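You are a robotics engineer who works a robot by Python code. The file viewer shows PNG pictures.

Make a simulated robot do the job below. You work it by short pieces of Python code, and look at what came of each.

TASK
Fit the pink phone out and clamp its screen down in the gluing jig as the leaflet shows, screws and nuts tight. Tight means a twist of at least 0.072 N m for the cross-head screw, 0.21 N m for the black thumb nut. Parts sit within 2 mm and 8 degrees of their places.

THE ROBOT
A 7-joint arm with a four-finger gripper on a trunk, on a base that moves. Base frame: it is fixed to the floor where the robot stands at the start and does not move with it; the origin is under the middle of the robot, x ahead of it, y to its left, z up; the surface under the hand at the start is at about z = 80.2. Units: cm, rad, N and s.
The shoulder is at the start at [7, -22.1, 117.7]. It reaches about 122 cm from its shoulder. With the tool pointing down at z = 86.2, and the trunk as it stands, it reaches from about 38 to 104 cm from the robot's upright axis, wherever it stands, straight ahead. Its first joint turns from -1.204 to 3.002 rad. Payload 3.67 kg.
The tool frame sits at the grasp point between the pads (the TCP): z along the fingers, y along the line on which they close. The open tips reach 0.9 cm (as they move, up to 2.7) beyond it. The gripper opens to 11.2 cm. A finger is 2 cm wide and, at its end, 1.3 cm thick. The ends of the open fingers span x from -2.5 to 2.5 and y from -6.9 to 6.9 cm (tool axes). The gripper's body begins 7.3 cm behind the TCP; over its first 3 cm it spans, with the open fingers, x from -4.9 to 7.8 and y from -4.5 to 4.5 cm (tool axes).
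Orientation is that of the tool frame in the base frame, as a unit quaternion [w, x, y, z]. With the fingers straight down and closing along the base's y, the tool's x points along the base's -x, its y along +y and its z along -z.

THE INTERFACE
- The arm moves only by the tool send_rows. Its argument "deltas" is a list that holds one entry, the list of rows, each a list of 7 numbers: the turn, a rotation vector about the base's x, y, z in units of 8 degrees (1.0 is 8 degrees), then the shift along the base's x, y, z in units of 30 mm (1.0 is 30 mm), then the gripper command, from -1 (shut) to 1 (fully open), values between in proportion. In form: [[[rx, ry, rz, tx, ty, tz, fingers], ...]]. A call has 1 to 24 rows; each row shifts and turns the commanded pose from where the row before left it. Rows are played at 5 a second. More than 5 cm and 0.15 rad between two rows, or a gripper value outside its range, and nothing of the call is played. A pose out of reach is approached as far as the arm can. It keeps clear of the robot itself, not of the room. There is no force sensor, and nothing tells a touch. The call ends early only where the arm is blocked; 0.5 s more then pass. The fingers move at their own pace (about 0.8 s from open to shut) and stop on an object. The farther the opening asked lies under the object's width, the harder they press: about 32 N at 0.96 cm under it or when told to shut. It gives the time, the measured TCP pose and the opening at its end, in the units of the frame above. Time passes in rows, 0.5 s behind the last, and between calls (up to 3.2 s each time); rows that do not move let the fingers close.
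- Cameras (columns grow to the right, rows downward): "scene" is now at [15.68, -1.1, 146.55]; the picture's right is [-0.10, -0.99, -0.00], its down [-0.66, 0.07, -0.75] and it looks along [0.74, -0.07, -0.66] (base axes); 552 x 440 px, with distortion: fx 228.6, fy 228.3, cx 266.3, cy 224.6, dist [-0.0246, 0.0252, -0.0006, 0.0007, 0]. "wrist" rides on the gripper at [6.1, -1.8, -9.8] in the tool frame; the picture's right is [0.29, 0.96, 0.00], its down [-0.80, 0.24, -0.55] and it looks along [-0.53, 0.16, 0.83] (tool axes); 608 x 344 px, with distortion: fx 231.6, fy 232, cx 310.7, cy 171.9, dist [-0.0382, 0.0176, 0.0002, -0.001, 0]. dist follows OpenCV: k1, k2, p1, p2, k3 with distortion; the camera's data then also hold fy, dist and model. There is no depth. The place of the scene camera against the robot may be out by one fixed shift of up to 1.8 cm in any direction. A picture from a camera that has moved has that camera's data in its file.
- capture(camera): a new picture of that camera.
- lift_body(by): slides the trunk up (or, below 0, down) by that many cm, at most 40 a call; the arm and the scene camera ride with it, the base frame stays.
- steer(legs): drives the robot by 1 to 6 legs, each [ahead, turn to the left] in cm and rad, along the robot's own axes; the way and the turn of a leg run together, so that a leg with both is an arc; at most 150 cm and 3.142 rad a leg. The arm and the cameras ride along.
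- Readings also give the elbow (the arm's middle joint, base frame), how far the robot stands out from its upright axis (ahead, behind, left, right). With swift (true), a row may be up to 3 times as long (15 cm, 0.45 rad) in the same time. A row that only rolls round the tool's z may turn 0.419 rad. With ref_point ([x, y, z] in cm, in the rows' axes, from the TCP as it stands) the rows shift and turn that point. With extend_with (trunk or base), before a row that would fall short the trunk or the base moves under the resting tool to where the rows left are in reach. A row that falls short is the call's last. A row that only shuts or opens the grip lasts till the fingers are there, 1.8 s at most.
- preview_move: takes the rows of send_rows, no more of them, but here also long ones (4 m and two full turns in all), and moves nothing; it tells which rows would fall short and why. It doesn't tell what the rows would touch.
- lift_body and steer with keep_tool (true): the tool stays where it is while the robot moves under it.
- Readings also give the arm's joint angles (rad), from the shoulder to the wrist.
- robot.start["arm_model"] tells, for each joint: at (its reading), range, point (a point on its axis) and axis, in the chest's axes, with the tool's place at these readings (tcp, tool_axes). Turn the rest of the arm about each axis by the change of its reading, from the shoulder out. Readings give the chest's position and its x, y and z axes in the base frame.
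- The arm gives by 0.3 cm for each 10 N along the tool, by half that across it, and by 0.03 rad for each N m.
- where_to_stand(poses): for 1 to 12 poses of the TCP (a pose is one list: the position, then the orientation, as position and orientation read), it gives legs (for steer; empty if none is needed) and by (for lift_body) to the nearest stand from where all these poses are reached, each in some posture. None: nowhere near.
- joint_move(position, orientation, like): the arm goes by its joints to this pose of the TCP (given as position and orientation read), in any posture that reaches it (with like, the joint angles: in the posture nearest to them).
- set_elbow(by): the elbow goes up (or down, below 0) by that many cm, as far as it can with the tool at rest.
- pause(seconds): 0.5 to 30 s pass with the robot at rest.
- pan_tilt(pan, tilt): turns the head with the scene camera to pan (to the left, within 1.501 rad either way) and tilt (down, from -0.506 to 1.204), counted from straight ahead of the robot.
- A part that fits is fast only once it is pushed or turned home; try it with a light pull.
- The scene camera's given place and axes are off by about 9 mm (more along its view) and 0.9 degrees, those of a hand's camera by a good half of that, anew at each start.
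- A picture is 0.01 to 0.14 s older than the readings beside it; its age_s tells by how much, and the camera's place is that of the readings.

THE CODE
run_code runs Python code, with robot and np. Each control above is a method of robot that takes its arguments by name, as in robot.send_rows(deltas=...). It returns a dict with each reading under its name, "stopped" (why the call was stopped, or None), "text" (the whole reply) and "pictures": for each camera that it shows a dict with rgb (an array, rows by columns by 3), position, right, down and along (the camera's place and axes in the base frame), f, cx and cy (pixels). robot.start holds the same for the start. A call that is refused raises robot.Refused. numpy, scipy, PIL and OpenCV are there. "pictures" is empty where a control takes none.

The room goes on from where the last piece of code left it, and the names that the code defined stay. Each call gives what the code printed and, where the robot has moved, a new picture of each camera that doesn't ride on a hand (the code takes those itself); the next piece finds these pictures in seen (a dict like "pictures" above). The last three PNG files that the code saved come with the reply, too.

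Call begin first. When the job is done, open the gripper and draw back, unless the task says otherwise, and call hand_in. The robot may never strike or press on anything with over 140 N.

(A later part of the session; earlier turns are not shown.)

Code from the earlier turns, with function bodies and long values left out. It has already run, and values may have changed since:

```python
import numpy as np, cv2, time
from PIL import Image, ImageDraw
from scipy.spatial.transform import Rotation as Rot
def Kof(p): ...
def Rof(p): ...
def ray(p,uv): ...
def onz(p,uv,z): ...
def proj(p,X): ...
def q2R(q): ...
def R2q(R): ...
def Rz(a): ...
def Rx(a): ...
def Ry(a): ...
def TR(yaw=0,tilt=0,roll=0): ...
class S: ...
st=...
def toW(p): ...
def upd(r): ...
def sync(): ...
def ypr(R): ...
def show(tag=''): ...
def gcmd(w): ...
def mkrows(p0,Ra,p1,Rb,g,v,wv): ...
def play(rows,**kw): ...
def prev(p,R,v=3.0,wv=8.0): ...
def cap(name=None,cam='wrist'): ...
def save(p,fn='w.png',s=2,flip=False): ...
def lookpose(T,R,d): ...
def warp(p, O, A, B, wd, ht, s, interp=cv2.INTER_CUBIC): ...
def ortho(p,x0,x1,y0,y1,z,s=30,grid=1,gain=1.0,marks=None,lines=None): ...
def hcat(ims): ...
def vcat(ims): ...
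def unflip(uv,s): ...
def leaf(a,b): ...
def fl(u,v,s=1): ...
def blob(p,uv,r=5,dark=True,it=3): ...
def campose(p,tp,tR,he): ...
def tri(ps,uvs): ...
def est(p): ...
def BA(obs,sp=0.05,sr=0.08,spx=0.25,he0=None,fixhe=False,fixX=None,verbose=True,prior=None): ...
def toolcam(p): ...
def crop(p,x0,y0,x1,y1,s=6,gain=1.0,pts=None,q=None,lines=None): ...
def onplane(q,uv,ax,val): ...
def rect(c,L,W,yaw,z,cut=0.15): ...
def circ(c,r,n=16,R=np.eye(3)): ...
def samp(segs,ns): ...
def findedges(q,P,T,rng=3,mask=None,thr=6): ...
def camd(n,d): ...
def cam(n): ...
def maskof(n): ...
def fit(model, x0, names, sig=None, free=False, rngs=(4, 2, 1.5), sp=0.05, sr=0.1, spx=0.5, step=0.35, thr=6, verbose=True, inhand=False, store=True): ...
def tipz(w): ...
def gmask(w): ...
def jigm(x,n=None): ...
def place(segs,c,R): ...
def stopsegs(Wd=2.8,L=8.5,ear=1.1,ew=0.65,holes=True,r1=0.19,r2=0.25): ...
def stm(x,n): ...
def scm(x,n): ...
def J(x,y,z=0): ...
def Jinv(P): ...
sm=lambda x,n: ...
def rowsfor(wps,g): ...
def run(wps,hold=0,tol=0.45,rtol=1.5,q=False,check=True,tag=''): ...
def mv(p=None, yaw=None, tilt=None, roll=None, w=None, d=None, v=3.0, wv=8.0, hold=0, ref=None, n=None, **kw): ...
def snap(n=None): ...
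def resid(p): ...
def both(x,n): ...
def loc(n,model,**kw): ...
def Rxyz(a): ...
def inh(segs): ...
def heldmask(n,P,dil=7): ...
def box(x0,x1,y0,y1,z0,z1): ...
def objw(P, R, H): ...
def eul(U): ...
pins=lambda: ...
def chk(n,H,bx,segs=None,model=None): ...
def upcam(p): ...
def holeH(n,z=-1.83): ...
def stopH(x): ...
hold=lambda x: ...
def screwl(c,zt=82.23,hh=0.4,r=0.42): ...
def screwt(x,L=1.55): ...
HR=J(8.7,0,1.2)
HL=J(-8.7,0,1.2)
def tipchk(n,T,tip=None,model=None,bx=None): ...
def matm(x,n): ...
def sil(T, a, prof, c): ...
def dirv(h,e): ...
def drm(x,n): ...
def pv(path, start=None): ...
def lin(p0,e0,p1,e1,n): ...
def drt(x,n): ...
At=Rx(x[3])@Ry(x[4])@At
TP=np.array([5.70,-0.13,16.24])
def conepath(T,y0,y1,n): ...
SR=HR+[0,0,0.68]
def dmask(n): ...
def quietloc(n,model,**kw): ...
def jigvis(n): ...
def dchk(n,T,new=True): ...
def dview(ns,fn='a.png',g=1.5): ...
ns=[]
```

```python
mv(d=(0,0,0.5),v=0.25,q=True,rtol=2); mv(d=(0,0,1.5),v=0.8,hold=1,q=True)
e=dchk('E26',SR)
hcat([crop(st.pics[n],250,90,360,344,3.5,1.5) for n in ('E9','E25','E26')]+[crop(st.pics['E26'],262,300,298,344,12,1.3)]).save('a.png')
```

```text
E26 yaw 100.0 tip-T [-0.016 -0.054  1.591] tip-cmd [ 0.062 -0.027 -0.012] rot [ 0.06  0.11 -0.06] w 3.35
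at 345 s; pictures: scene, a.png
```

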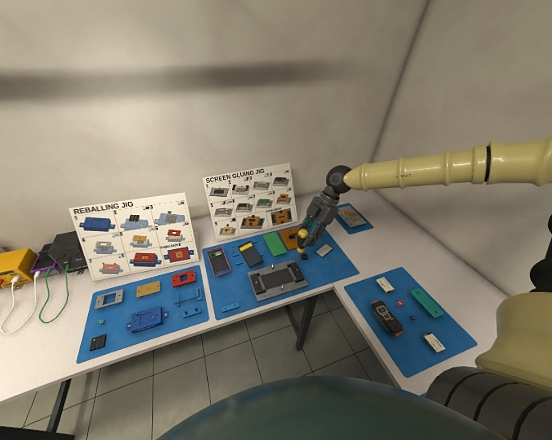

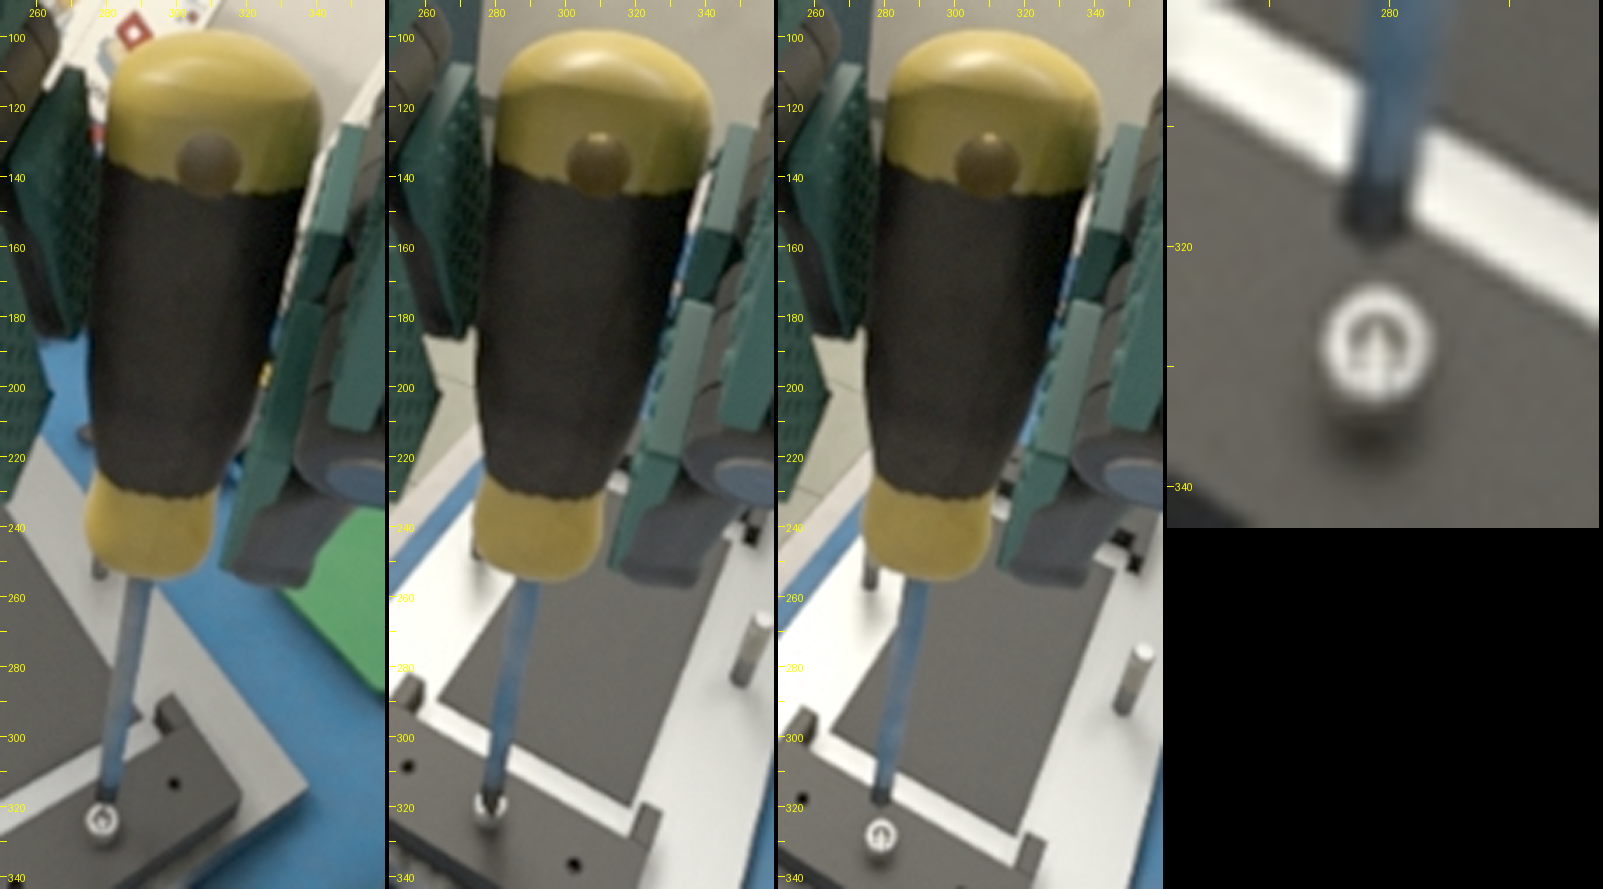

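```python
def handle(n):
    # sub-pixel marks on the handle: hang hole and collar
    a=st.pics[n]['rgb'][::-1,::-1].astype(np.float32); ref=st.pics['E26']['rgb'][::-1,::-1].astype(np.float32)
    def yel(z): return (z[...,0]-z[...,2])/(z.sum(2)+30)
    out=[]
    for (x0,y0,x1,y1) in ((288,130,332,152),(282,222,302,240)):
        T=cv2.resize(yel(ref[y0:y1,x0:x1]),None,fx=8,fy=8,interpolation=cv2.INTER_CUBIC); I=cv2.resize(yel(a[y0-6:y1+6,x0-8:x1+8]),None,fx=8,fy=8,interpolation=cv2.INTER_CUBIC)
        _,mx,_,l=cv2.minMaxLoc(cv2.matchTemplate(I,T,cv2.TM_CCOEFF_NORMED)); out+=[l[0]/8-8,l[1]/8-6]
    return np.array(out)
def dchk(n,T,new=True):
    if new: snap(n)
    dmask(n); P,R=quietloc(n,jigvis(n)); p=st.pics[n]
    tip=P+R@TP; ct=p['cp']+p['cR']@TP
    print(n,'yaw %.1f'%ypr(R)[0],'tip-T',(tip-T).round(2),'tip-cmd',(tip-ct).round(2),'rot',Rot.from_matrix(R@p['cR'].T).as_rotvec(degrees=True).round(2),'hand',handle(n).round(1),'w',p['w']); return tip-T
TP=np.array([5.72,-0.02,16.23])
st.k=27
def nn(): st.k+=1; return 'E%d'%st.k
def engage(T,yaw,z):
    mv(T+[-0.06,0.03,1.2],yaw=yaw,ref=TP,hold=1,q=True); ns=[nn()]; e=dchk(ns[-1],T)
    mv(d=(-e[0]*.8,-e[1]*.8,z+0.45-e[2]),v=0.4,hold=1,q=True); ns.append(nn()); e=dchk(ns[-1],T)
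    mv(d=(-e[0]*.6,-e[1]*.6,z-0.25-e[2]),v=0.2,hold=1,q=True,rtol=2); ns.append(nn()); e=dchk(ns[-1],T)
    return ns
def stroke(T,ys,feed=0.012):
    ns=[]
    for y in ys:
        mv(yaw=y,d=(0,0,-feed),ref=TP,wv=5,hold=1,q=True,rtol=2.5,tol=0.6); ns.append(nn()); dchk(ns[-1],T)
    return ns
def dview(ns,fn='a.png',g=1.5):
    ims=[crop(st.pics[n],264,298,296,336,8,g) for n in ns]
    vcat([hcat(ims[i:i+6]) for i in range(0,len(ims),6)]).save(fn)
ns=engage(SR,10,-0.25)
ns+=stroke(SR,range(-20,-261,-30))
dview(ns)
```

```text
E28 yaw 9.9 tip-T [-0.03 -0.03  1.19] tip-cmd [ 0.03 -0.06 -0.01] rot [ 0.32  0.05 -0.09] hand [-0.1  0.6  0.6  0.4] w 3.35
E29 yaw 9.9 tip-T [0.08 0.03 0.19] tip-cmd [ 0.11 -0.02 -0.01] rot [ 0.35  0.   -0.18] hand [0.1 0.8 0.5 0.4] w 3.35
E30 yaw 9.9 tip-T [-0.03  0.09 -0.26] tip-cmd [0.06 0.06 0.23] rot [ 0.74  0.   -0.18] hand [-0.1  0.9  0.2  0.2] w 3.35
E31 yaw -20.0 tip-T [ 0.02  0.03 -0.23] tip-cmd [0.1  0.   0.27] rot [ 0.46 -0.32 -0.03] hand [-1.1  1.1  0.1  0.1] w 3.35
E32 yaw -49.6 tip-T [-0.06 -0.01 -0.27] tip-cmd [ 0.02 -0.04  0.24] rot [ 0.18 -0.4   0.33] hand [-1.1  1.   0.1  0. ] w 3.35
E33 yaw -80.2 tip-T [-0.09  0.03 -0.29] tip-cmd [-0.    0.    0.24] rot [ 0.17 -0.27 -0.12] hand [-0.8  1.1  0.   0. ] w 3.35
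E34 yaw -110.0 tip-T [-0.02  0.03 -0.28] tip-cmd [0.06 0.   0.26] rot [ 0.16 -0.34  0.14] hand [-0.4  1.2 -0.1  0. ] w 3.35
E35 yaw -139.8 tip-T [ 0.02  0.   -0.32] tip-cmd [ 0.1  -0.03  0.23] rot [-0.32 -0.4   0.3 ] hand [ 0.   1.5 -0.4  0.1] w 3.35
E36 yaw -169.8 tip-T [ 0.02 -0.03 -0.31] tip-cmd [ 0.1  -0.07  0.25] rot [-0.19 -0.01  0.16] hand [ 0.   1.1 -0.4  0.1] w 3.35
E37 yaw 160.0 tip-T [-0.03 -0.06 -0.25] tip-cmd [ 0.05 -0.09  0.32] rot [-0.27  0.02  0.  ] hand [ 0.   0.8 -0.4  0.2] w 3.35
E38 yaw 130.3 tip-T [-0.1  -0.03 -0.27] tip-cmd [-0.02 -0.06  0.31] rot [-0.21  0.52  0.22] hand [-0.1  0.4 -0.6  0.2] w 3.35
E39 yaw 100.2 tip-T [-0.15  0.05 -0.3 ] tip-cmd [-0.06  0.01  0.3 ] rot [0.19 0.53 0.09] hand [ 0.1  0.5 -0.5  0.4] w 3.35
at 370 s; pictures: scene, a.png
```

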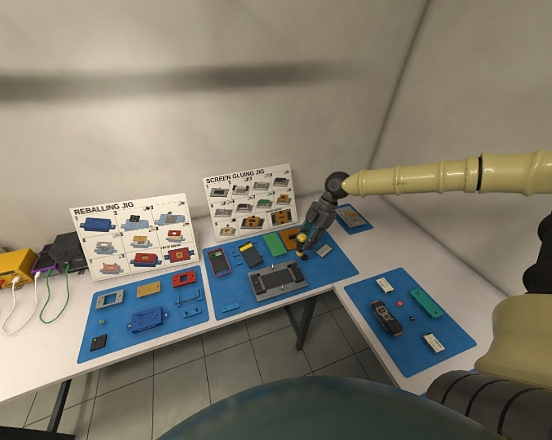

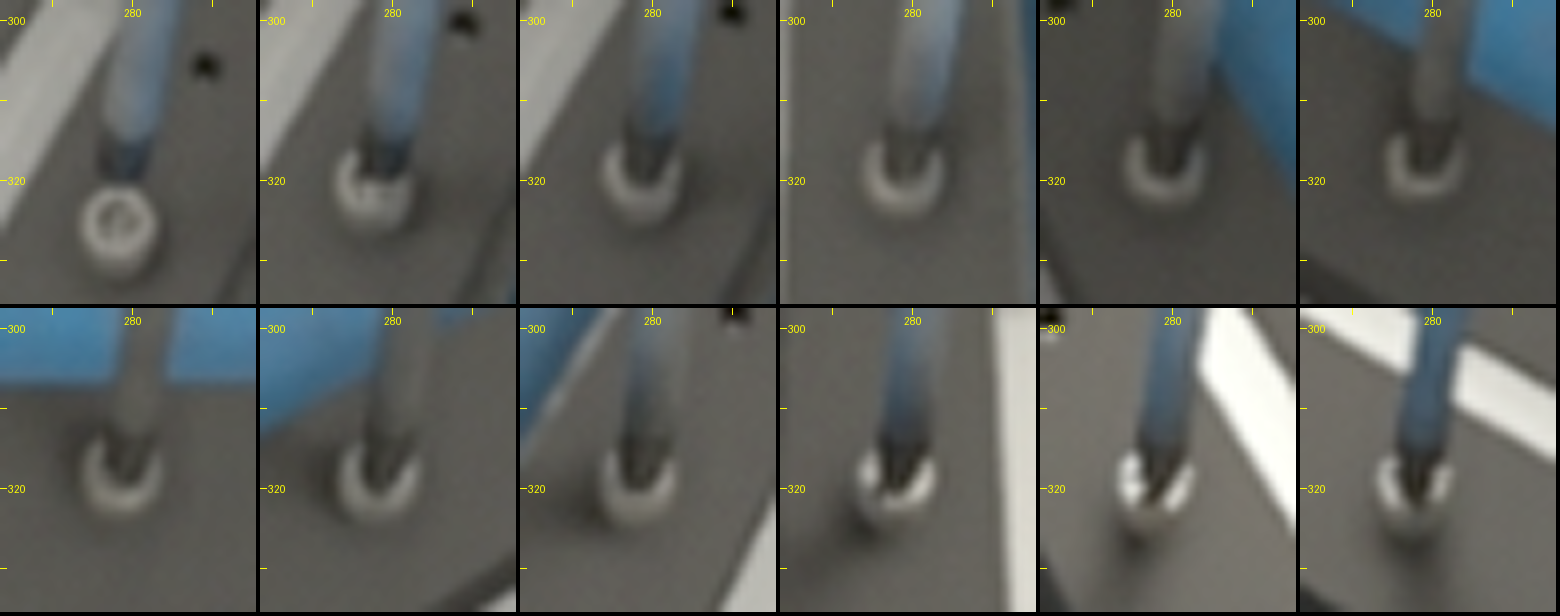

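```python
def liftout(): mv(d=(0,0,0.6),v=0.25,q=True,rtol=2.5,tol=0.6); mv(d=(0,0,1.2),v=0.8,q=True)
def stroke(T,ys,feed=0.007,lag=0.75,roll=2.2):
    ns=[]
    for y in ys:
        mv(yaw=y,d=(0,0,-feed),ref=TP,wv=5,hold=1,q=True,rtol=3,tol=0.7); n=nn(); ns.append(n); dchk(n,T)
        p=st.pics[n]; l=Rot.from_matrix(p['eR']@p['cR'].T).as_rotvec(degrees=True)[2]
        if l>lag or abs(handle(n)[0]-st.h0)>roll: print('resistance',l); break
    return ns
st.h0=0
liftout()
ns=engage(SR,10,-0.30)
ns+=stroke(SR,range(-20,-261,-30))
dview(ns)
```

```text
E40 yaw 10.0 tip-T [0.08 0.01 1.3 ] tip-cmd [ 0.14 -0.02  0.1 ] rot [ 0.14 -0.12 -0.09] hand [0.1 1.2 0.2 0.9] w 3.35
E41 yaw 9.9 tip-T [ 0.06 -0.06  0.15] tip-cmd [ 0.18 -0.09  0.11] rot [ 0.15 -0.17 -0.21] hand [0.  1.2 0.4 0.9] w 3.35
!! p [ 80.91   50.794 100.32 ] err [ 0.023 -0.18   0.708] ypr [ 9.9 27.   0.1] rerr [ 0.51 -0.37 -0.32] w 3.35 j [ 2.22  1.18  0.53  2.33  0.96  0.85 -1.97] t 381.2 
clock: 381.2
position: [90.55, -30.45, 100.32]
orientation: [0.212, -0.405, 0.884, 0.098]
grip_width: 3.35
joint angles: [2.215, 1.175, 0.534, 2.325, 0.956, 0.846, -1.972]
elbow: [87.95, -80.45, 142.37]
joints allow a turn about the tool's z of: [5.061, -3.84]
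trunk travel left (down, up): [-76.5, 7.5]
robot x, y, heading: [23.32, -43.35, 0.693]
stands out: [64.2, 28.0, 30.0, 79.0]
chest position: [23.27, -44.06, 131.74]
chest axes: [[0.7695, 0.6386, 0.0007], [-0.6386, 0.7695, 0.0003], [-0.0004, -0.0007, 1.0]]
head pan, tilt: [-0.353, 0.75]
Traceback (most recent call last):
  File "code62", line 11, in <module>
    ns=engage(SR,10,-0.30)
  File "code61", line 21, in engage
    mv(d=(-e[0]*.6,-e[1]*.6,z-0.25-e[2]),v=0.2,hold=1,q=True,rtol=2); ns.append(nn()); e=dchk(ns[-1],T)
    ~~^^^^^^^^^^^^^^^^^^^^^^^^^^^^^^^^^^^^^^^^^^^^^^^^^^^^^^^^^^^^^^
RuntimeError: off track
at 381 s; pictures: scene
```

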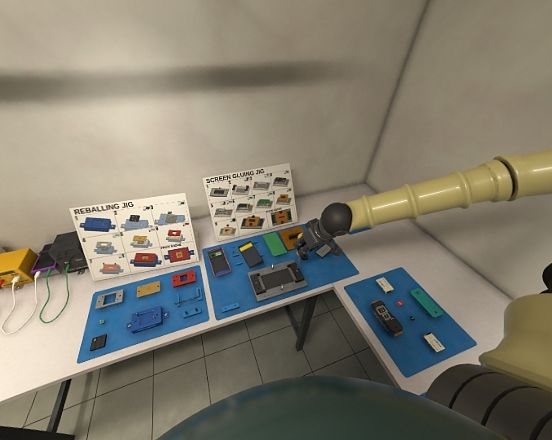

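```python
n=nn(); dchk(n,SR); dview(['E40','E41',n]); crop(st.pics[n],230,80,380,344,3.5,1.5).save('b.png')
```

```text
E42 yaw 9.9 tip-T [ 0.    0.04 -0.01] tip-cmd [ 0.16 -0.02  0.65] rot [ 0.59 -0.29 -0.25] hand [0.1 1.1 0.2 0.9] w 3.35
at 381 s; pictures: a.png, b.png
```

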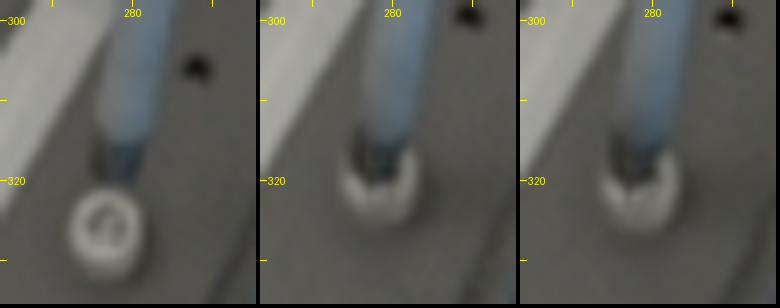

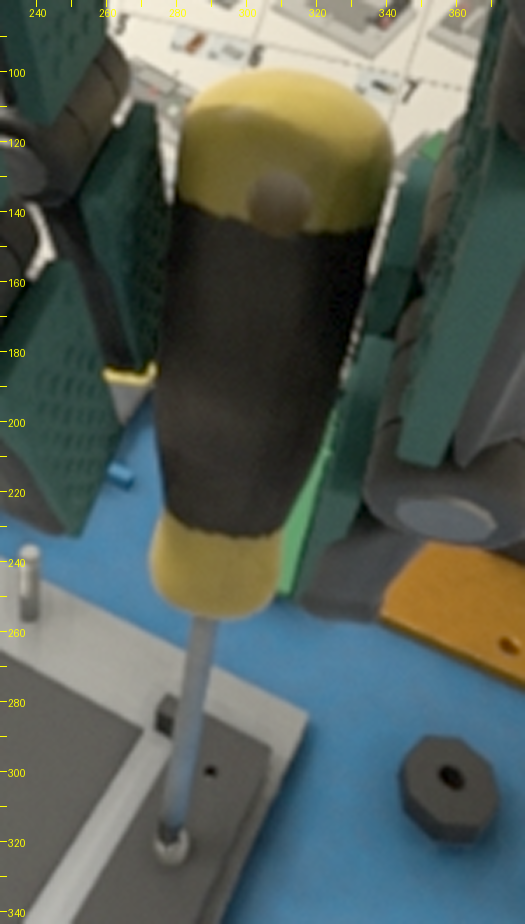

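```python
mv(d=(0,0,0.3),v=0.15,hold=1,q=True,rtol=2,tol=0.9)
ns=[nn()]; dchk(ns[-1],SR)
for y in (18,5,-5):
    mv(yaw=y,ref=TP,wv=3,hold=1,q=True,rtol=3,tol=0.9); ns.append(nn()); dchk(ns[-1],SR)
dview(ns)
```

```text
E43 yaw 9.9 tip-T [0.01 0.04 0.03] tip-cmd [ 0.16 -0.02  0.38] rot [ 0.4  -0.35 -0.3 ] hand [0.2 1.2 0.  0.9] w 3.35
E44 yaw 17.6 tip-T [-0.05  0.05 -0.02] tip-cmd [ 0.11 -0.01  0.34] rot [ 0.39 -0.08 -0.51] hand [0.2 1.1 2.1 1.2] w 3.35
E45 yaw 5.3 tip-T [-0.03  0.11  0.01] tip-cmd [0.13 0.05 0.37] rot [ 0.68 -0.19  0.17] hand [ 0.1  0.9 -0.1  1. ] w 3.35
E46 yaw -4.8 tip-T [-0.02  0.05  0.03] tip-cmd [ 0.14 -0.01  0.38] rot [ 0.61 -0.4   0.03] hand [ 0.1  1.4 -0.2  0.9] w 3.35
at 385 s; pictures: scene, a.png
```

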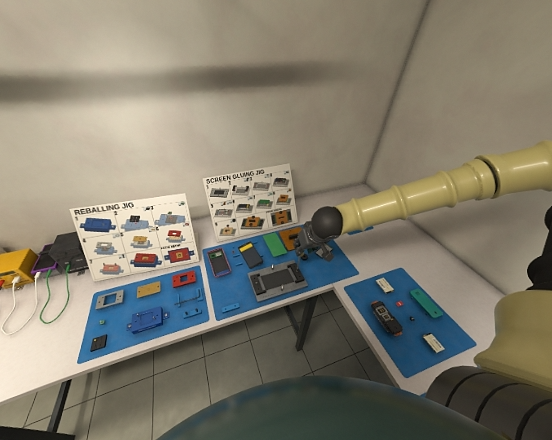

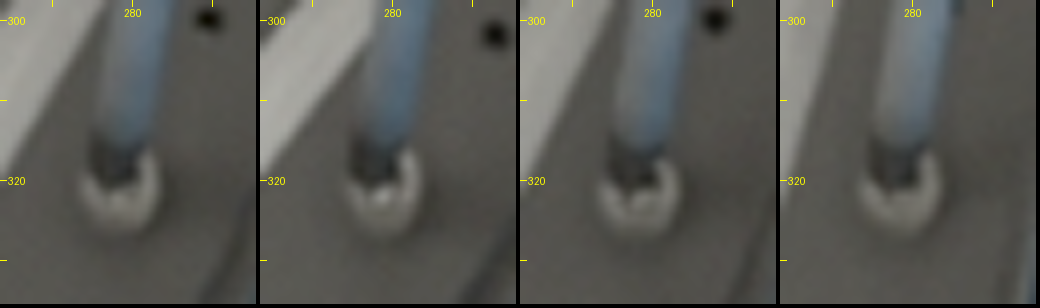

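```python
mv(d=(0,0,0.9),v=0.3,q=True,rtol=2,tol=0.9); mv(yaw=10,ref=TP,hold=1,q=True)
n=nn(); dchk(n,SR); last=n
qt=toolcam(st.pics['E4'])
def shaft(n):
    # lateral tip offset (tool y) from the shaft's edges
    p=st.pics[n]; m=p.get('mask'); p['mask']=np.zeros((344,608),bool)
    G=TP+At*16
    def md(x,n):
        T=TP+[0,x[0],0]; a=G+[0,x[1],0]-T; a/=np.linalg.norm(a)
        return sil(T,a,[[(1.9,x[2]),(7.5,x[2])]],qt['position'])
    x=fit(md,[0,0,0.3],[n],inhand=True,sig=[.3,.03,.03],thr=3,rngs=(2.5,1.5),step=0.15,verbose=False); p['mask']=m
    return x
for n in ('E4','E9','E10','E12','E14','E16','E26','E28','E29','E30','E31','E38','E39','E40','E41','E42','E46',last): print(n,shaft(n))
hcat([crop(st.pics[n],264,298,296,336,10,1.5,q=cam(n),lines=circ(SR-[0,0,.12],.4),pts=[SR-[0,0,.12]]) for n in ('E30','E31','E42',last)]).save('a.png')
```

```text
E47 yaw 10.0 tip-T [ 0.03 -0.03  0.57] tip-cmd [ 0.19 -0.09  0.02] rot [ 0.23 -0.13 -0.04] hand [ 0.2  1.2 -0.1  0.9] w 3.35
E4 [-0.158 -0.032  0.298]
E9 [-0.116 -0.04   0.302]
E10 [-0.116 -0.035  0.307]
E12 [-0.106 -0.048  0.308]
E14 [-0.125 -0.033  0.309]
E16 [-0.166 -0.041  0.306]
E26 [-0.043 -0.043  0.308]
E28 [-0.032 -0.052  0.305]
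E29 [-0.047 -0.037  0.31 ]
E30 [-0.075 -0.026  0.309]
E31 [-0.082 -0.041  0.306]
E38 [ 0.028 -0.046  0.288]
E39 [ 0.037 -0.034  0.29 ]
E40 [ 0.039 -0.042  0.308]
E41 [ 0.039 -0.043  0.309]
E42 [ 0.056 -0.042  0.311]
E46 [ 0.059 -0.046  0.306]
E47 [ 0.059 -0.046  0.313]
at 387 s; pictures: scene, a.png
```

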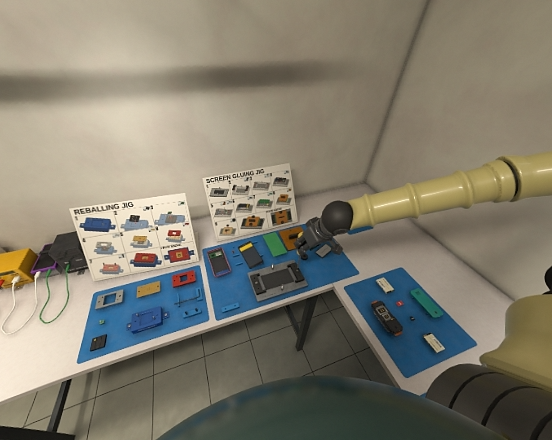

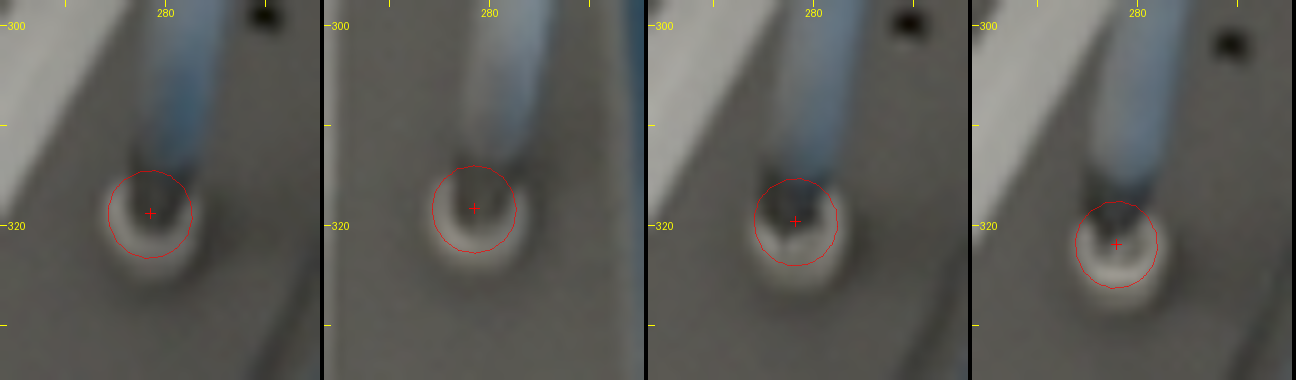

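```python
def retip(n):
    x=shaft(n); TP[1]+=x[0]; print('  TP',TP)
def engage(T,yaw,z,off=(0.04,0.03)):
    off=np.array(off)
    if abs(st.e[0]-yaw)>1 or np.linalg.norm((st.cp+st.cR@TP-T)[:2])>0.5: mv(T+[-0.1,0.06,1.0],yaw=yaw,ref=TP,hold=1,q=True)
    ns=[nn()]; snap(ns[-1]); retip(ns[-1]); e=dchk(ns[-1],T,False); e[:2]-=off
    mv(d=(-e[0]*.8,-e[1]*.8,z+0.55-e[2]),v=0.4,hold=1,q=True); ns.append(nn()); e=dchk(ns[-1],T); e[:2]-=off
    mv(d=(-e[0]*.7,-e[1]*.7,z-0.15-e[2]),v=0.2,hold=1,q=True,rtol=2,tol=0.8); ns.append(nn()); e=dchk(ns[-1],T)
    return ns,e
ns,e=engage(SR,10,-0.28)
for y in (0,-12):
    mv(yaw=y,ref=TP,wv=3,hold=1,q=True,rtol=3,tol=0.9); ns.append(nn()); dchk(ns[-1],SR)
dview(ns)
```

```text
TP [ 5.72   0.038 16.23 ]
E48 yaw 10.0 tip-T [-0.03 -0.04  0.57] tip-cmd [ 0.19 -0.09  0.02] rot [ 0.23 -0.13 -0.04] hand [0.  1.1 1.1 1.1] w 3.35
E49 yaw 10.2 tip-T [-0.    0.    0.31] tip-cmd [ 0.16 -0.11  0.06] rot [ 0.25 -0.2   0.05] hand [0.  1.1 0.5 1. ] w 3.35
E50 yaw 10.2 tip-T [-0.04  0.19 -0.2 ] tip-cmd [0.09 0.06 0.29] rot [ 0.6  -0.18  0.01] hand [0.  1.2 0.4 1. ] w 3.35
E51 yaw -0.1 tip-T [-0.03  0.18 -0.31] tip-cmd [0.1  0.05 0.19] rot [ 0.68 -0.12 -0.12] hand [-0.2  1.2 -0.2  0.8] w 3.35
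E52 yaw -11.9 tip-T [ 0.02  0.1  -0.27] tip-cmd [ 0.15 -0.02  0.22] rot [ 0.4  -0.43 -0.04] hand [-0.9  1.5 -0.4  0.6] w 3.35
at 391 s; pictures: scene, a.png
```

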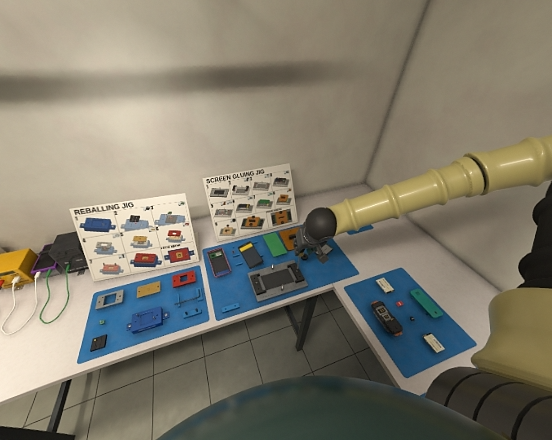

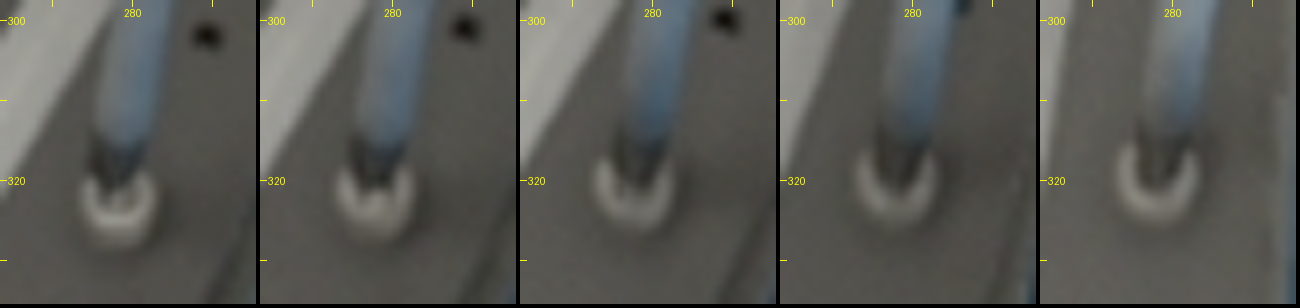

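```python
mv(d=(0.02,0,-0.05),q=True,rtol=3,tol=0.8)
ns=stroke(SR,range(-40,-281,-30))
dview(ns)
```

```text
E53 yaw -39.7 tip-T [ 0.02  0.06 -0.29] tip-cmd [ 0.12 -0.07  0.26] rot [ 0.41 -0.53  0.23] hand [-1.6  1.4 -0.4  0.5] w 3.35
E54 yaw -70.3 tip-T [-0.    0.05 -0.33] tip-cmd [ 0.11 -0.07  0.23] rot [ 0.2  -0.42 -0.31] hand [-0.8  1.6 -0.1  0.6] w 3.35
E55 yaw -100.1 tip-T [ 0.    0.05 -0.3 ] tip-cmd [ 0.11 -0.07  0.27] rot [ 0.06 -0.42 -0.07] hand [-0.6  1.8 -0.5  0.5] w 3.35
E56 yaw -130.4 tip-T [-0.01  0.06 -0.29] tip-cmd [ 0.1  -0.07  0.28] rot [-0.02 -0.41 -0.24] hand [-0.4  2.2 -0.4  0.6] w 3.35
E57 yaw -160.3 tip-T [ 0.03  0.01 -0.33] tip-cmd [ 0.14 -0.12  0.24] rot [-0.26 -0.33 -0.14] hand [-0.2  2.2  0.   0.8] w 3.35
E58 yaw 170.2 tip-T [ 0.02 -0.01 -0.28] tip-cmd [ 0.13 -0.14  0.3 ] rot [-0.13  0.08  0.19] hand [-0.1  1.6 -0.4  0.9] w 3.35
E59 yaw 140.0 tip-T [-0.04 -0.01 -0.27] tip-cmd [ 0.07 -0.14  0.32] rot [-0.4   0.39 -0.07] hand [-0.2  1.4 -0.5  0.9] w 3.35
E60 yaw 109.9 tip-T [-0.15  0.02 -0.33] tip-cmd [-0.04 -0.11  0.27] rot [-0.31  0.38 -0.03] hand [ 0.   1.4 -0.5  1. ] w 3.35
E61 yaw 80.0 tip-T [-0.11  0.09 -0.32] tip-cmd [-0.   -0.03  0.28] rot [-0.05  0.38  0.01] hand [-0.1  1.4 -0.4  1. ] w 3.35
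at 407 s; pictures: scene, a.png
```

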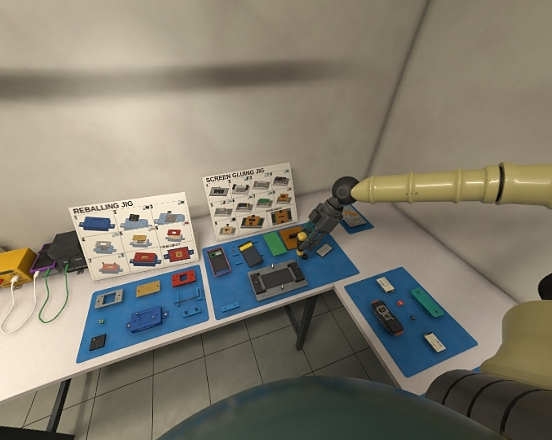

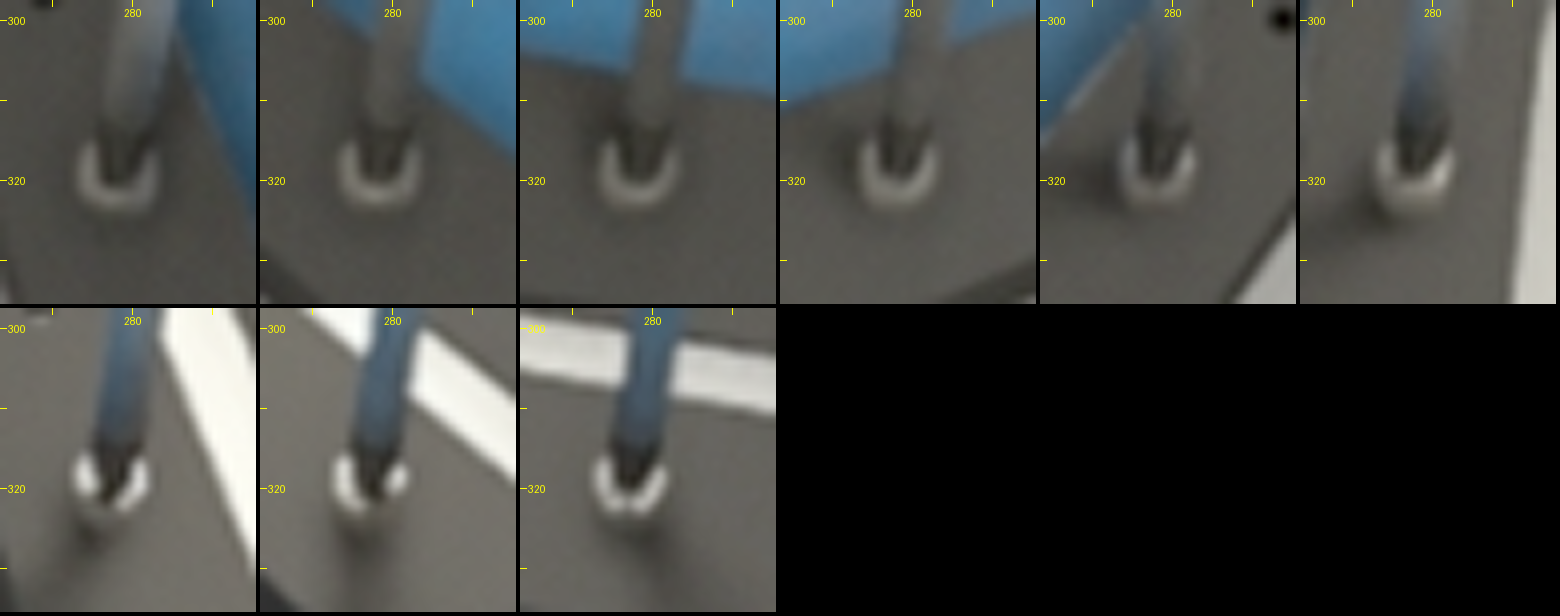

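```python
liftout()
def inspect(T,yaw=-260):
    mv(T+[-0.08,-0.03,1.6],yaw=yaw,ref=TP,hold=1,q=True); n=nn(); dchk(n,T); return n
def headview(ns,T,z=-0.1,fn='a.png'):
    hcat([ortho(cam(n),T[0]-1,T[0]+1,T[1]-1,T[1]+1,T[2]+z,s=180,grid=0,gain=1.2,marks=[T]) for n in ns]).save(fn)
n1=inspect(SR)
headview(['E26',n1],SR)
```

```text
E62 yaw 100.0 tip-T [-0.13 -0.04  1.77] tip-cmd [-0.05 -0.01  0.17] rot [ 0.03  0.44 -0.02] hand [ 0.   1.5 -0.6  1. ] w 3.35
at 410 s; pictures: scene, a.png
```

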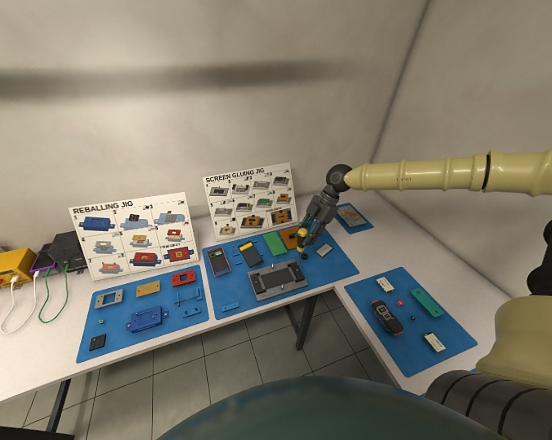

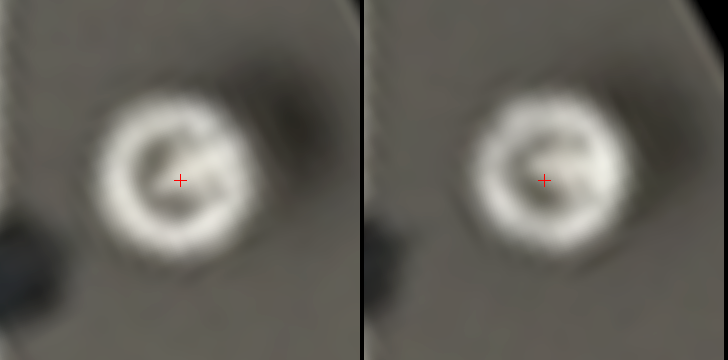

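```python
ns,e=engage(SR,-5,-0.30,off=(0.06,0.02))
mv(yaw=-15,ref=TP,wv=3,hold=1,q=True,rtol=3,tol=0.9); ns.append(nn()); e=dchk(ns[-1],SR)
if e[2]<-0.22:
    mv(d=(0,0,-0.05),q=True,rtol=3,tol=0.8)
    ns+=stroke(SR,range(-40,-281,-20),feed=0.005)
dview(ns)
```

```text
TP [ 5.72   0.055 16.23 ]
E63 yaw -5.0 tip-T [-0.03  0.07  1.18] tip-cmd [0.08 0.01 0.18] rot [ 0.2  -0.21 -0.1 ] hand [-0.4  2.2 -0.9  1.2] w 3.35
E64 yaw -5.1 tip-T [0.17 0.   0.23] tip-cmd [ 0.21 -0.02  0.16] rot [ 0.22 -0.13 -0.18] hand [-0.5  2.1 -0.9  1.2] w 3.35
E65 yaw -5.1 tip-T [ 0.04  0.15 -0.34] tip-cmd [0.16 0.12 0.27] rot [ 0.74 -0.16 -0.19] hand [-0.5  2.2 -0.5  1.2] w 3.35
E66 yaw -14.5 tip-T [ 0.04  0.02 -0.27] tip-cmd [ 0.15 -0.02  0.34] rot [ 0.53 -0.38  0.42] hand [-0.9  2.4 -0.5  1.1] w 3.35
E67 yaw -39.9 tip-T [ 0.03  0.   -0.33] tip-cmd [ 0.15 -0.03  0.33] rot [ 0.3  -0.25  0.06] hand [-1.2  2.4 -0.5  1. ] w 3.35
E68 yaw -60.3 tip-T [-0.04  0.   -0.4 ] tip-cmd [ 0.08 -0.03  0.27] rot [ 0.29 -0.42 -0.25] hand [-1.1  2.6 -0.4  1. ] w 3.35
E69 yaw -80.1 tip-T [-0.06  0.01 -0.38] tip-cmd [ 0.06 -0.03  0.29] rot [ 0.24 -0.51 -0.07] hand [-0.9  2.8  0.   1.1] w 3.35
E70 yaw -99.9 tip-T [-0.07  0.02 -0.34] tip-cmd [ 0.04 -0.01  0.34] rot [ 0.05 -0.44  0.18] hand [-0.9  2.8 -0.6  0.9] w 3.35
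E71 yaw -120.2 tip-T [-0.04  0.02 -0.34] tip-cmd [ 0.07 -0.01  0.34] rot [ 0.05 -0.34 -0.09] hand [-0.6  3.  -0.5  1.1] w 3.35
E72 yaw -140.2 tip-T [-0.02  0.01 -0.38] tip-cmd [ 0.1  -0.03  0.31] rot [-0.14 -0.52 -0.05] hand [-0.2  3.  -0.6  1.1] w 3.35
E73 yaw -159.8 tip-T [ 0.01 -0.06 -0.41] tip-cmd [ 0.13 -0.09  0.28] rot [-0.27 -0.09  0.18] hand [-0.2  2.9 -0.4  1.2] w 3.35
E74 yaw 179.8 tip-T [-0.02 -0.1  -0.37] tip-cmd [ 0.1  -0.14  0.33] rot [-0.42 -0.1  -0.15] hand [-0.1  2.4 -0.8  1.2] w 3.35
E75 yaw 159.8 tip-T [-0.07 -0.04 -0.31] tip-cmd [ 0.05 -0.08  0.39] rot [-0.47  0.02 -0.16] hand [-0.2  2.1 -0.8  1.2] w 3.35
E76 yaw 139.8 tip-T [-0.1  -0.01 -0.3 ] tip-cmd [ 0.01 -0.05  0.41] rot [-0.49  0.17 -0.08] hand [-0.1  1.9 -1.1  1.2] w 3.35
E77 yaw 119.7 tip-T [-0.2   0.01 -0.36] tip-cmd [-0.08 -0.02  0.35] rot [-0.35  0.45 -0.24] hand [ 0.   1.9 -0.9  1.4] w 3.35
E78 yaw 100.3 tip-T [-0.22  0.06 -0.38] tip-cmd [-0.1   0.03  0.34] rot [0.08 0.62 0.18] hand [ 0.   1.9 -1.1  1.4] w 3.35
E79 yaw 80.3 tip-T [-0.17  0.14 -0.35] tip-cmd [-0.05  0.11  0.37] rot [0.38 0.5  0.11] hand [0.  2.  0.1 1.8] w 3.35
at 438 s; pictures: scene, a.png
```

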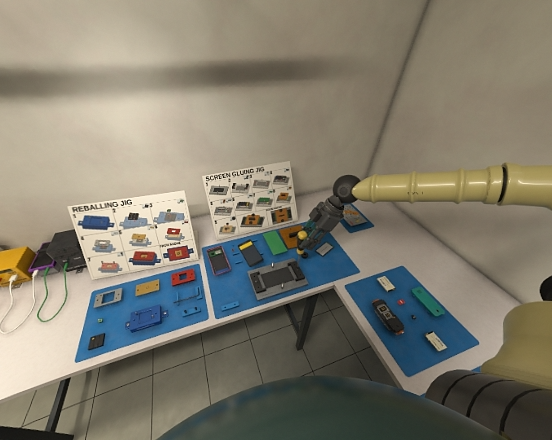

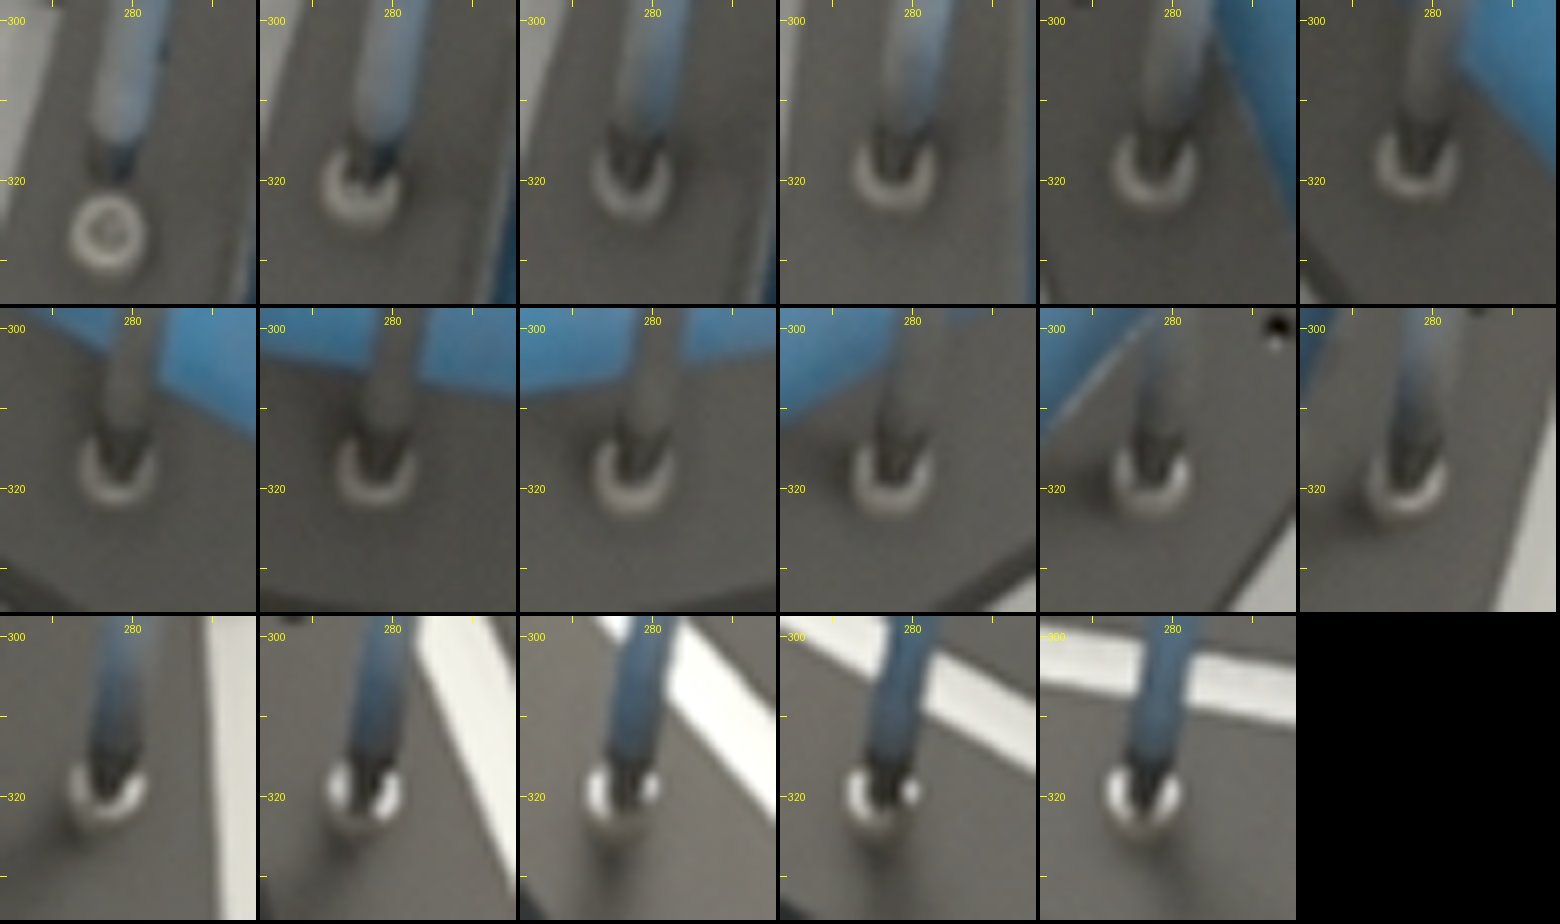

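```python
liftout()
n1=inspect(SR)
def obl(views):
    ns=[]
    for P,y in views:
        mv(P,yaw=y,ref=TP,hold=1,q=True); n=nn(); snap(n); dmask(n); quietloc(n,jigvis(n)); ns.append(n)
    return ns
mv(d=(0,0,1.5),q=True)
ns=obl([((87,53,85.5),-270),((72,58,86),-180),((72,48,86),0),((57,53,85.5),-90),((74,53,86),-90)])
def side(n,C,s=90):
    q=cam(n); v=q['position']-C; v[2]=0; v/=np.linalg.norm(v); a=np.cross([0,0,1.],v)
    im=Image.fromarray(warp(q,C-a*1.3+[0,0,1.7],a,(0,0,-1),2.6,3,s)); dr=ImageDraw.Draw(im)
    for z in (0,0.43): dr.line([(0,(1.7-z)*s),(30,(1.7-z)*s)],fill=(255,0,0)); dr.line([(2.6*s-30,(1.7-z)*s),(2.6*s,(1.7-z)*s)],fill=(255,0,0))
    return im
vcat([hcat([side(n,C) for n in ns]) for C in (HR,HL)]).save('b.png')
headview(['E26','E62',n1],SR)
```

```text
E80 yaw 99.8 tip-T [-0.12 -0.09  1.83] tip-cmd [-0.04 -0.06  0.23] rot [-0.16  0.45 -0.19] hand [-0.2  2.1 -0.9  1.4] w 3.35
at 457 s; pictures: scene, b.png, a.png
```

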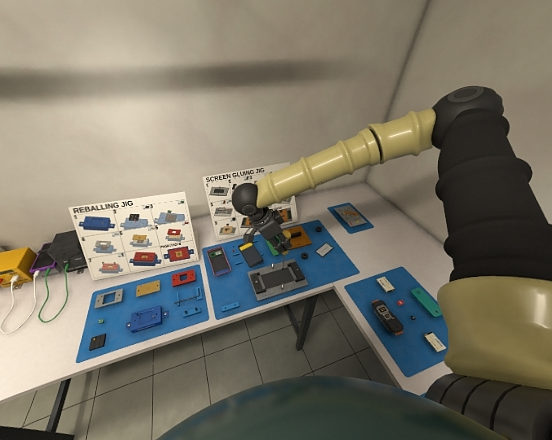

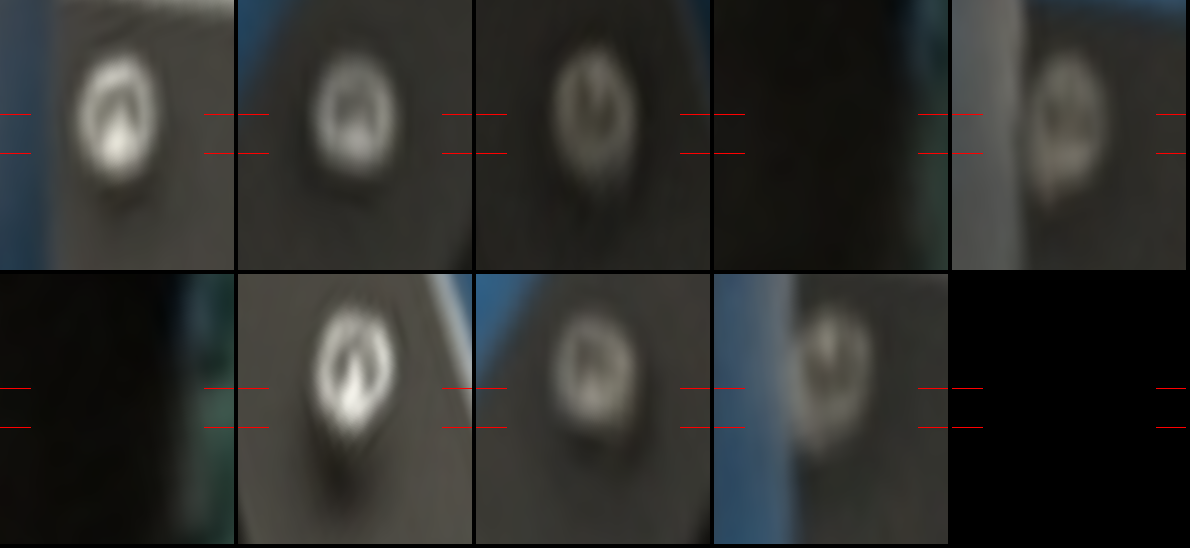

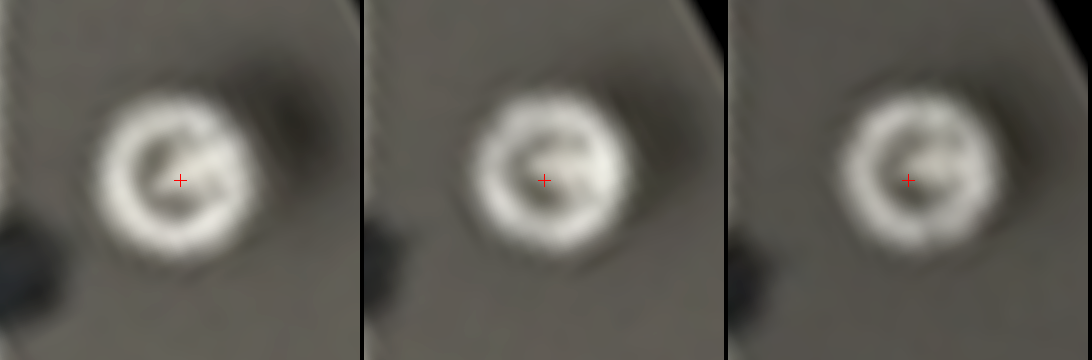

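```python
mv(SR+[-0.1,0.06,2.5],yaw=-5,ref=TP,q=True); mv(d=(0,0,-1.5),hold=1,q=True)
ns,e=engage(SR,-5,-0.34,off=(0.06,0.0))
mv(yaw=-15,ref=TP,wv=3,hold=1,q=True,rtol=3,tol=0.9); ns.append(nn()); e=dchk(ns[-1],SR)
def stroke(T,ys,feed=0.004,lag=0.7,roll=2.5,zr=0.17):
    ns=[]; zs=[]
    for y in ys:
        mv(yaw=y,d=(0,0,-feed),ref=TP,wv=5,hold=1,q=True,rtol=4,tol=0.9); n=nn(); ns.append(n); e=dchk(n,T); zs.append(e[2])
        p=st.pics[n]; l=Rot.from_matrix(p['eR']@p['cR'].T).as_rotvec(degrees=True)[2]
        if l>lag or abs(handle(n)[0]-st.h0)>roll or e[2]>min(zs)+zr: print('resistance',l); break
    return ns
if e[2]<-0.25:
    ns+=stroke(SR,range(-30,-281,-15))
dview(ns)
```

```text
TP [ 5.72   0.089 16.23 ]
E86 yaw -5.2 tip-T [-0.09  0.03  1.24] tip-cmd [ 0.05 -0.04  0.24] rot [ 0.12  0.14 -0.1 ] hand [-0.4  2.8 -0.8  1.9] w 3.35
E87 yaw -5.2 tip-T [-0.01  0.07  0.12] tip-cmd [0.   0.03 0.15] rot [ 0.12  0.16 -0.12] hand [-0.8  2.8 -0.9  1.9] w 3.35
E88 yaw -5.1 tip-T [ 0.01  0.04 -0.05] tip-cmd [-0.02  0.05  0.6 ] rot [ 0.34 -0.05 -0.07] hand [-0.8  2.6 -1.1  1.8] w 3.35
E89 yaw -14.6 tip-T [ 0.11  0.12 -0.31] tip-cmd [0.07 0.13 0.34] rot [ 0.71 -0.27  0.33] hand [-1.1  2.9 -1.1  1.8] w 3.35
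E90 yaw -30.0 tip-T [ 0.12  0.11 -0.35] tip-cmd [0.09 0.12 0.3 ] rot [ 0.74 -0.13  0.13] hand [-1.5  2.8 -1.4  1.6] w 3.35
E91 yaw -44.9 tip-T [ 0.12  0.07 -0.35] tip-cmd [0.08 0.08 0.3 ] rot [ 0.25 -0.31  0.09] hand [-1.4  2.9 -0.9  1.8] w 3.35
E92 yaw -60.1 tip-T [ 0.16  0.07 -0.39] tip-cmd [0.12 0.08 0.27] rot [ 0.35 -0.22  0.01] hand [-0.8  3.  -0.6  1.9] w 3.35
E93 yaw -75.0 tip-T [ 0.12  0.02 -0.39] tip-cmd [0.09 0.03 0.27] rot [ 0.2 -0.2  0.1] hand [-0.8  3.  -0.6  1.8] w 3.35
E94 yaw -89.8 tip-T [ 0.08  0.   -0.38] tip-cmd [0.05 0.01 0.28] rot [-0.17 -0.42  0.08] hand [-0.8  3.1 -0.4  1.9] w 3.31
E95 yaw -105.1 tip-T [ 0.06 -0.04 -0.36] tip-cmd [ 0.03 -0.03  0.3 ] rot [-0.07 -0.09 -0.09] hand [-0.8  3.1 -0.8  1.8] w 3.31
E96 yaw -119.8 tip-T [ 0.06 -0.04 -0.36] tip-cmd [ 0.03 -0.03  0.31] rot [-0.38 -0.07  0.06] hand [-0.4  3.6 -1.   1.8] w 3.31
E97 yaw -134.6 tip-T [ 0.06 -0.05 -0.38] tip-cmd [ 0.02 -0.04  0.29] rot [-0.51  0.12  0.2 ] hand [-0.4  3.6 -1.1  1.6] w 3.31
E98 yaw -149.8 tip-T [ 0.04 -0.08 -0.39] tip-cmd [ 0.01 -0.07  0.29] rot [-0.32  0.11  0.05] hand [-0.2  3.6 -0.9  1.9] w 3.31
E99 yaw -165.0 tip-T [ 0.03 -0.11 -0.42] tip-cmd [-0.   -0.1   0.26] rot [-0.35  0.12 -0.1 ] hand [-0.4  3.5 -0.8  1.9] w 3.31
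E100 yaw -179.8 tip-T [ 0.01 -0.03 -0.33] tip-cmd [-0.02 -0.02  0.35] rot [-0.35  0.34 -0.01] hand [-0.5  3.2 -0.5  1.9] w 3.31
E101 yaw 165.4 tip-T [ 0.01 -0.03 -0.33] tip-cmd [-0.03 -0.02  0.36] rot [-0.11  0.56  0.16] hand [-0.6  3.1 -0.2  2. ] w 3.31
E102 yaw 150.3 tip-T [ 0.07  0.07 -0.35] tip-cmd [0.04 0.08 0.34] rot [0.06 0.49 0.06] hand [-0.9  3.4 -0.6  1.8] w 3.31
E103 yaw 134.9 tip-T [ 0.06  0.08 -0.33] tip-cmd [0.03 0.09 0.37] rot [-0.31  0.3  -0.07] hand [-1.   3.2 -1.1  1.6] w 3.31
E104 yaw 120.1 tip-T [ 0.04  0.05 -0.37] tip-cmd [0.   0.06 0.34] rot [-0.35  0.31  0.21] hand [-1.   3.5 -0.9  1.8] w 3.31
E105 yaw 105.3 tip-T [ 0.03  0.04 -0.41] tip-cmd [-0.    0.05  0.3 ] rot [-0.    0.37  0.3 ] hand [-1.   3.5 -0.8  1.8] w 3.31
E106 yaw 90.3 tip-T [ 0.04  0.04 -0.38] tip-cmd [0.01 0.05 0.33] rot [-0.02  0.34  0.28] hand [-0.9  3.5 -0.8  1.8] w 3.31
at 482 s; pictures: scene, a.png
```

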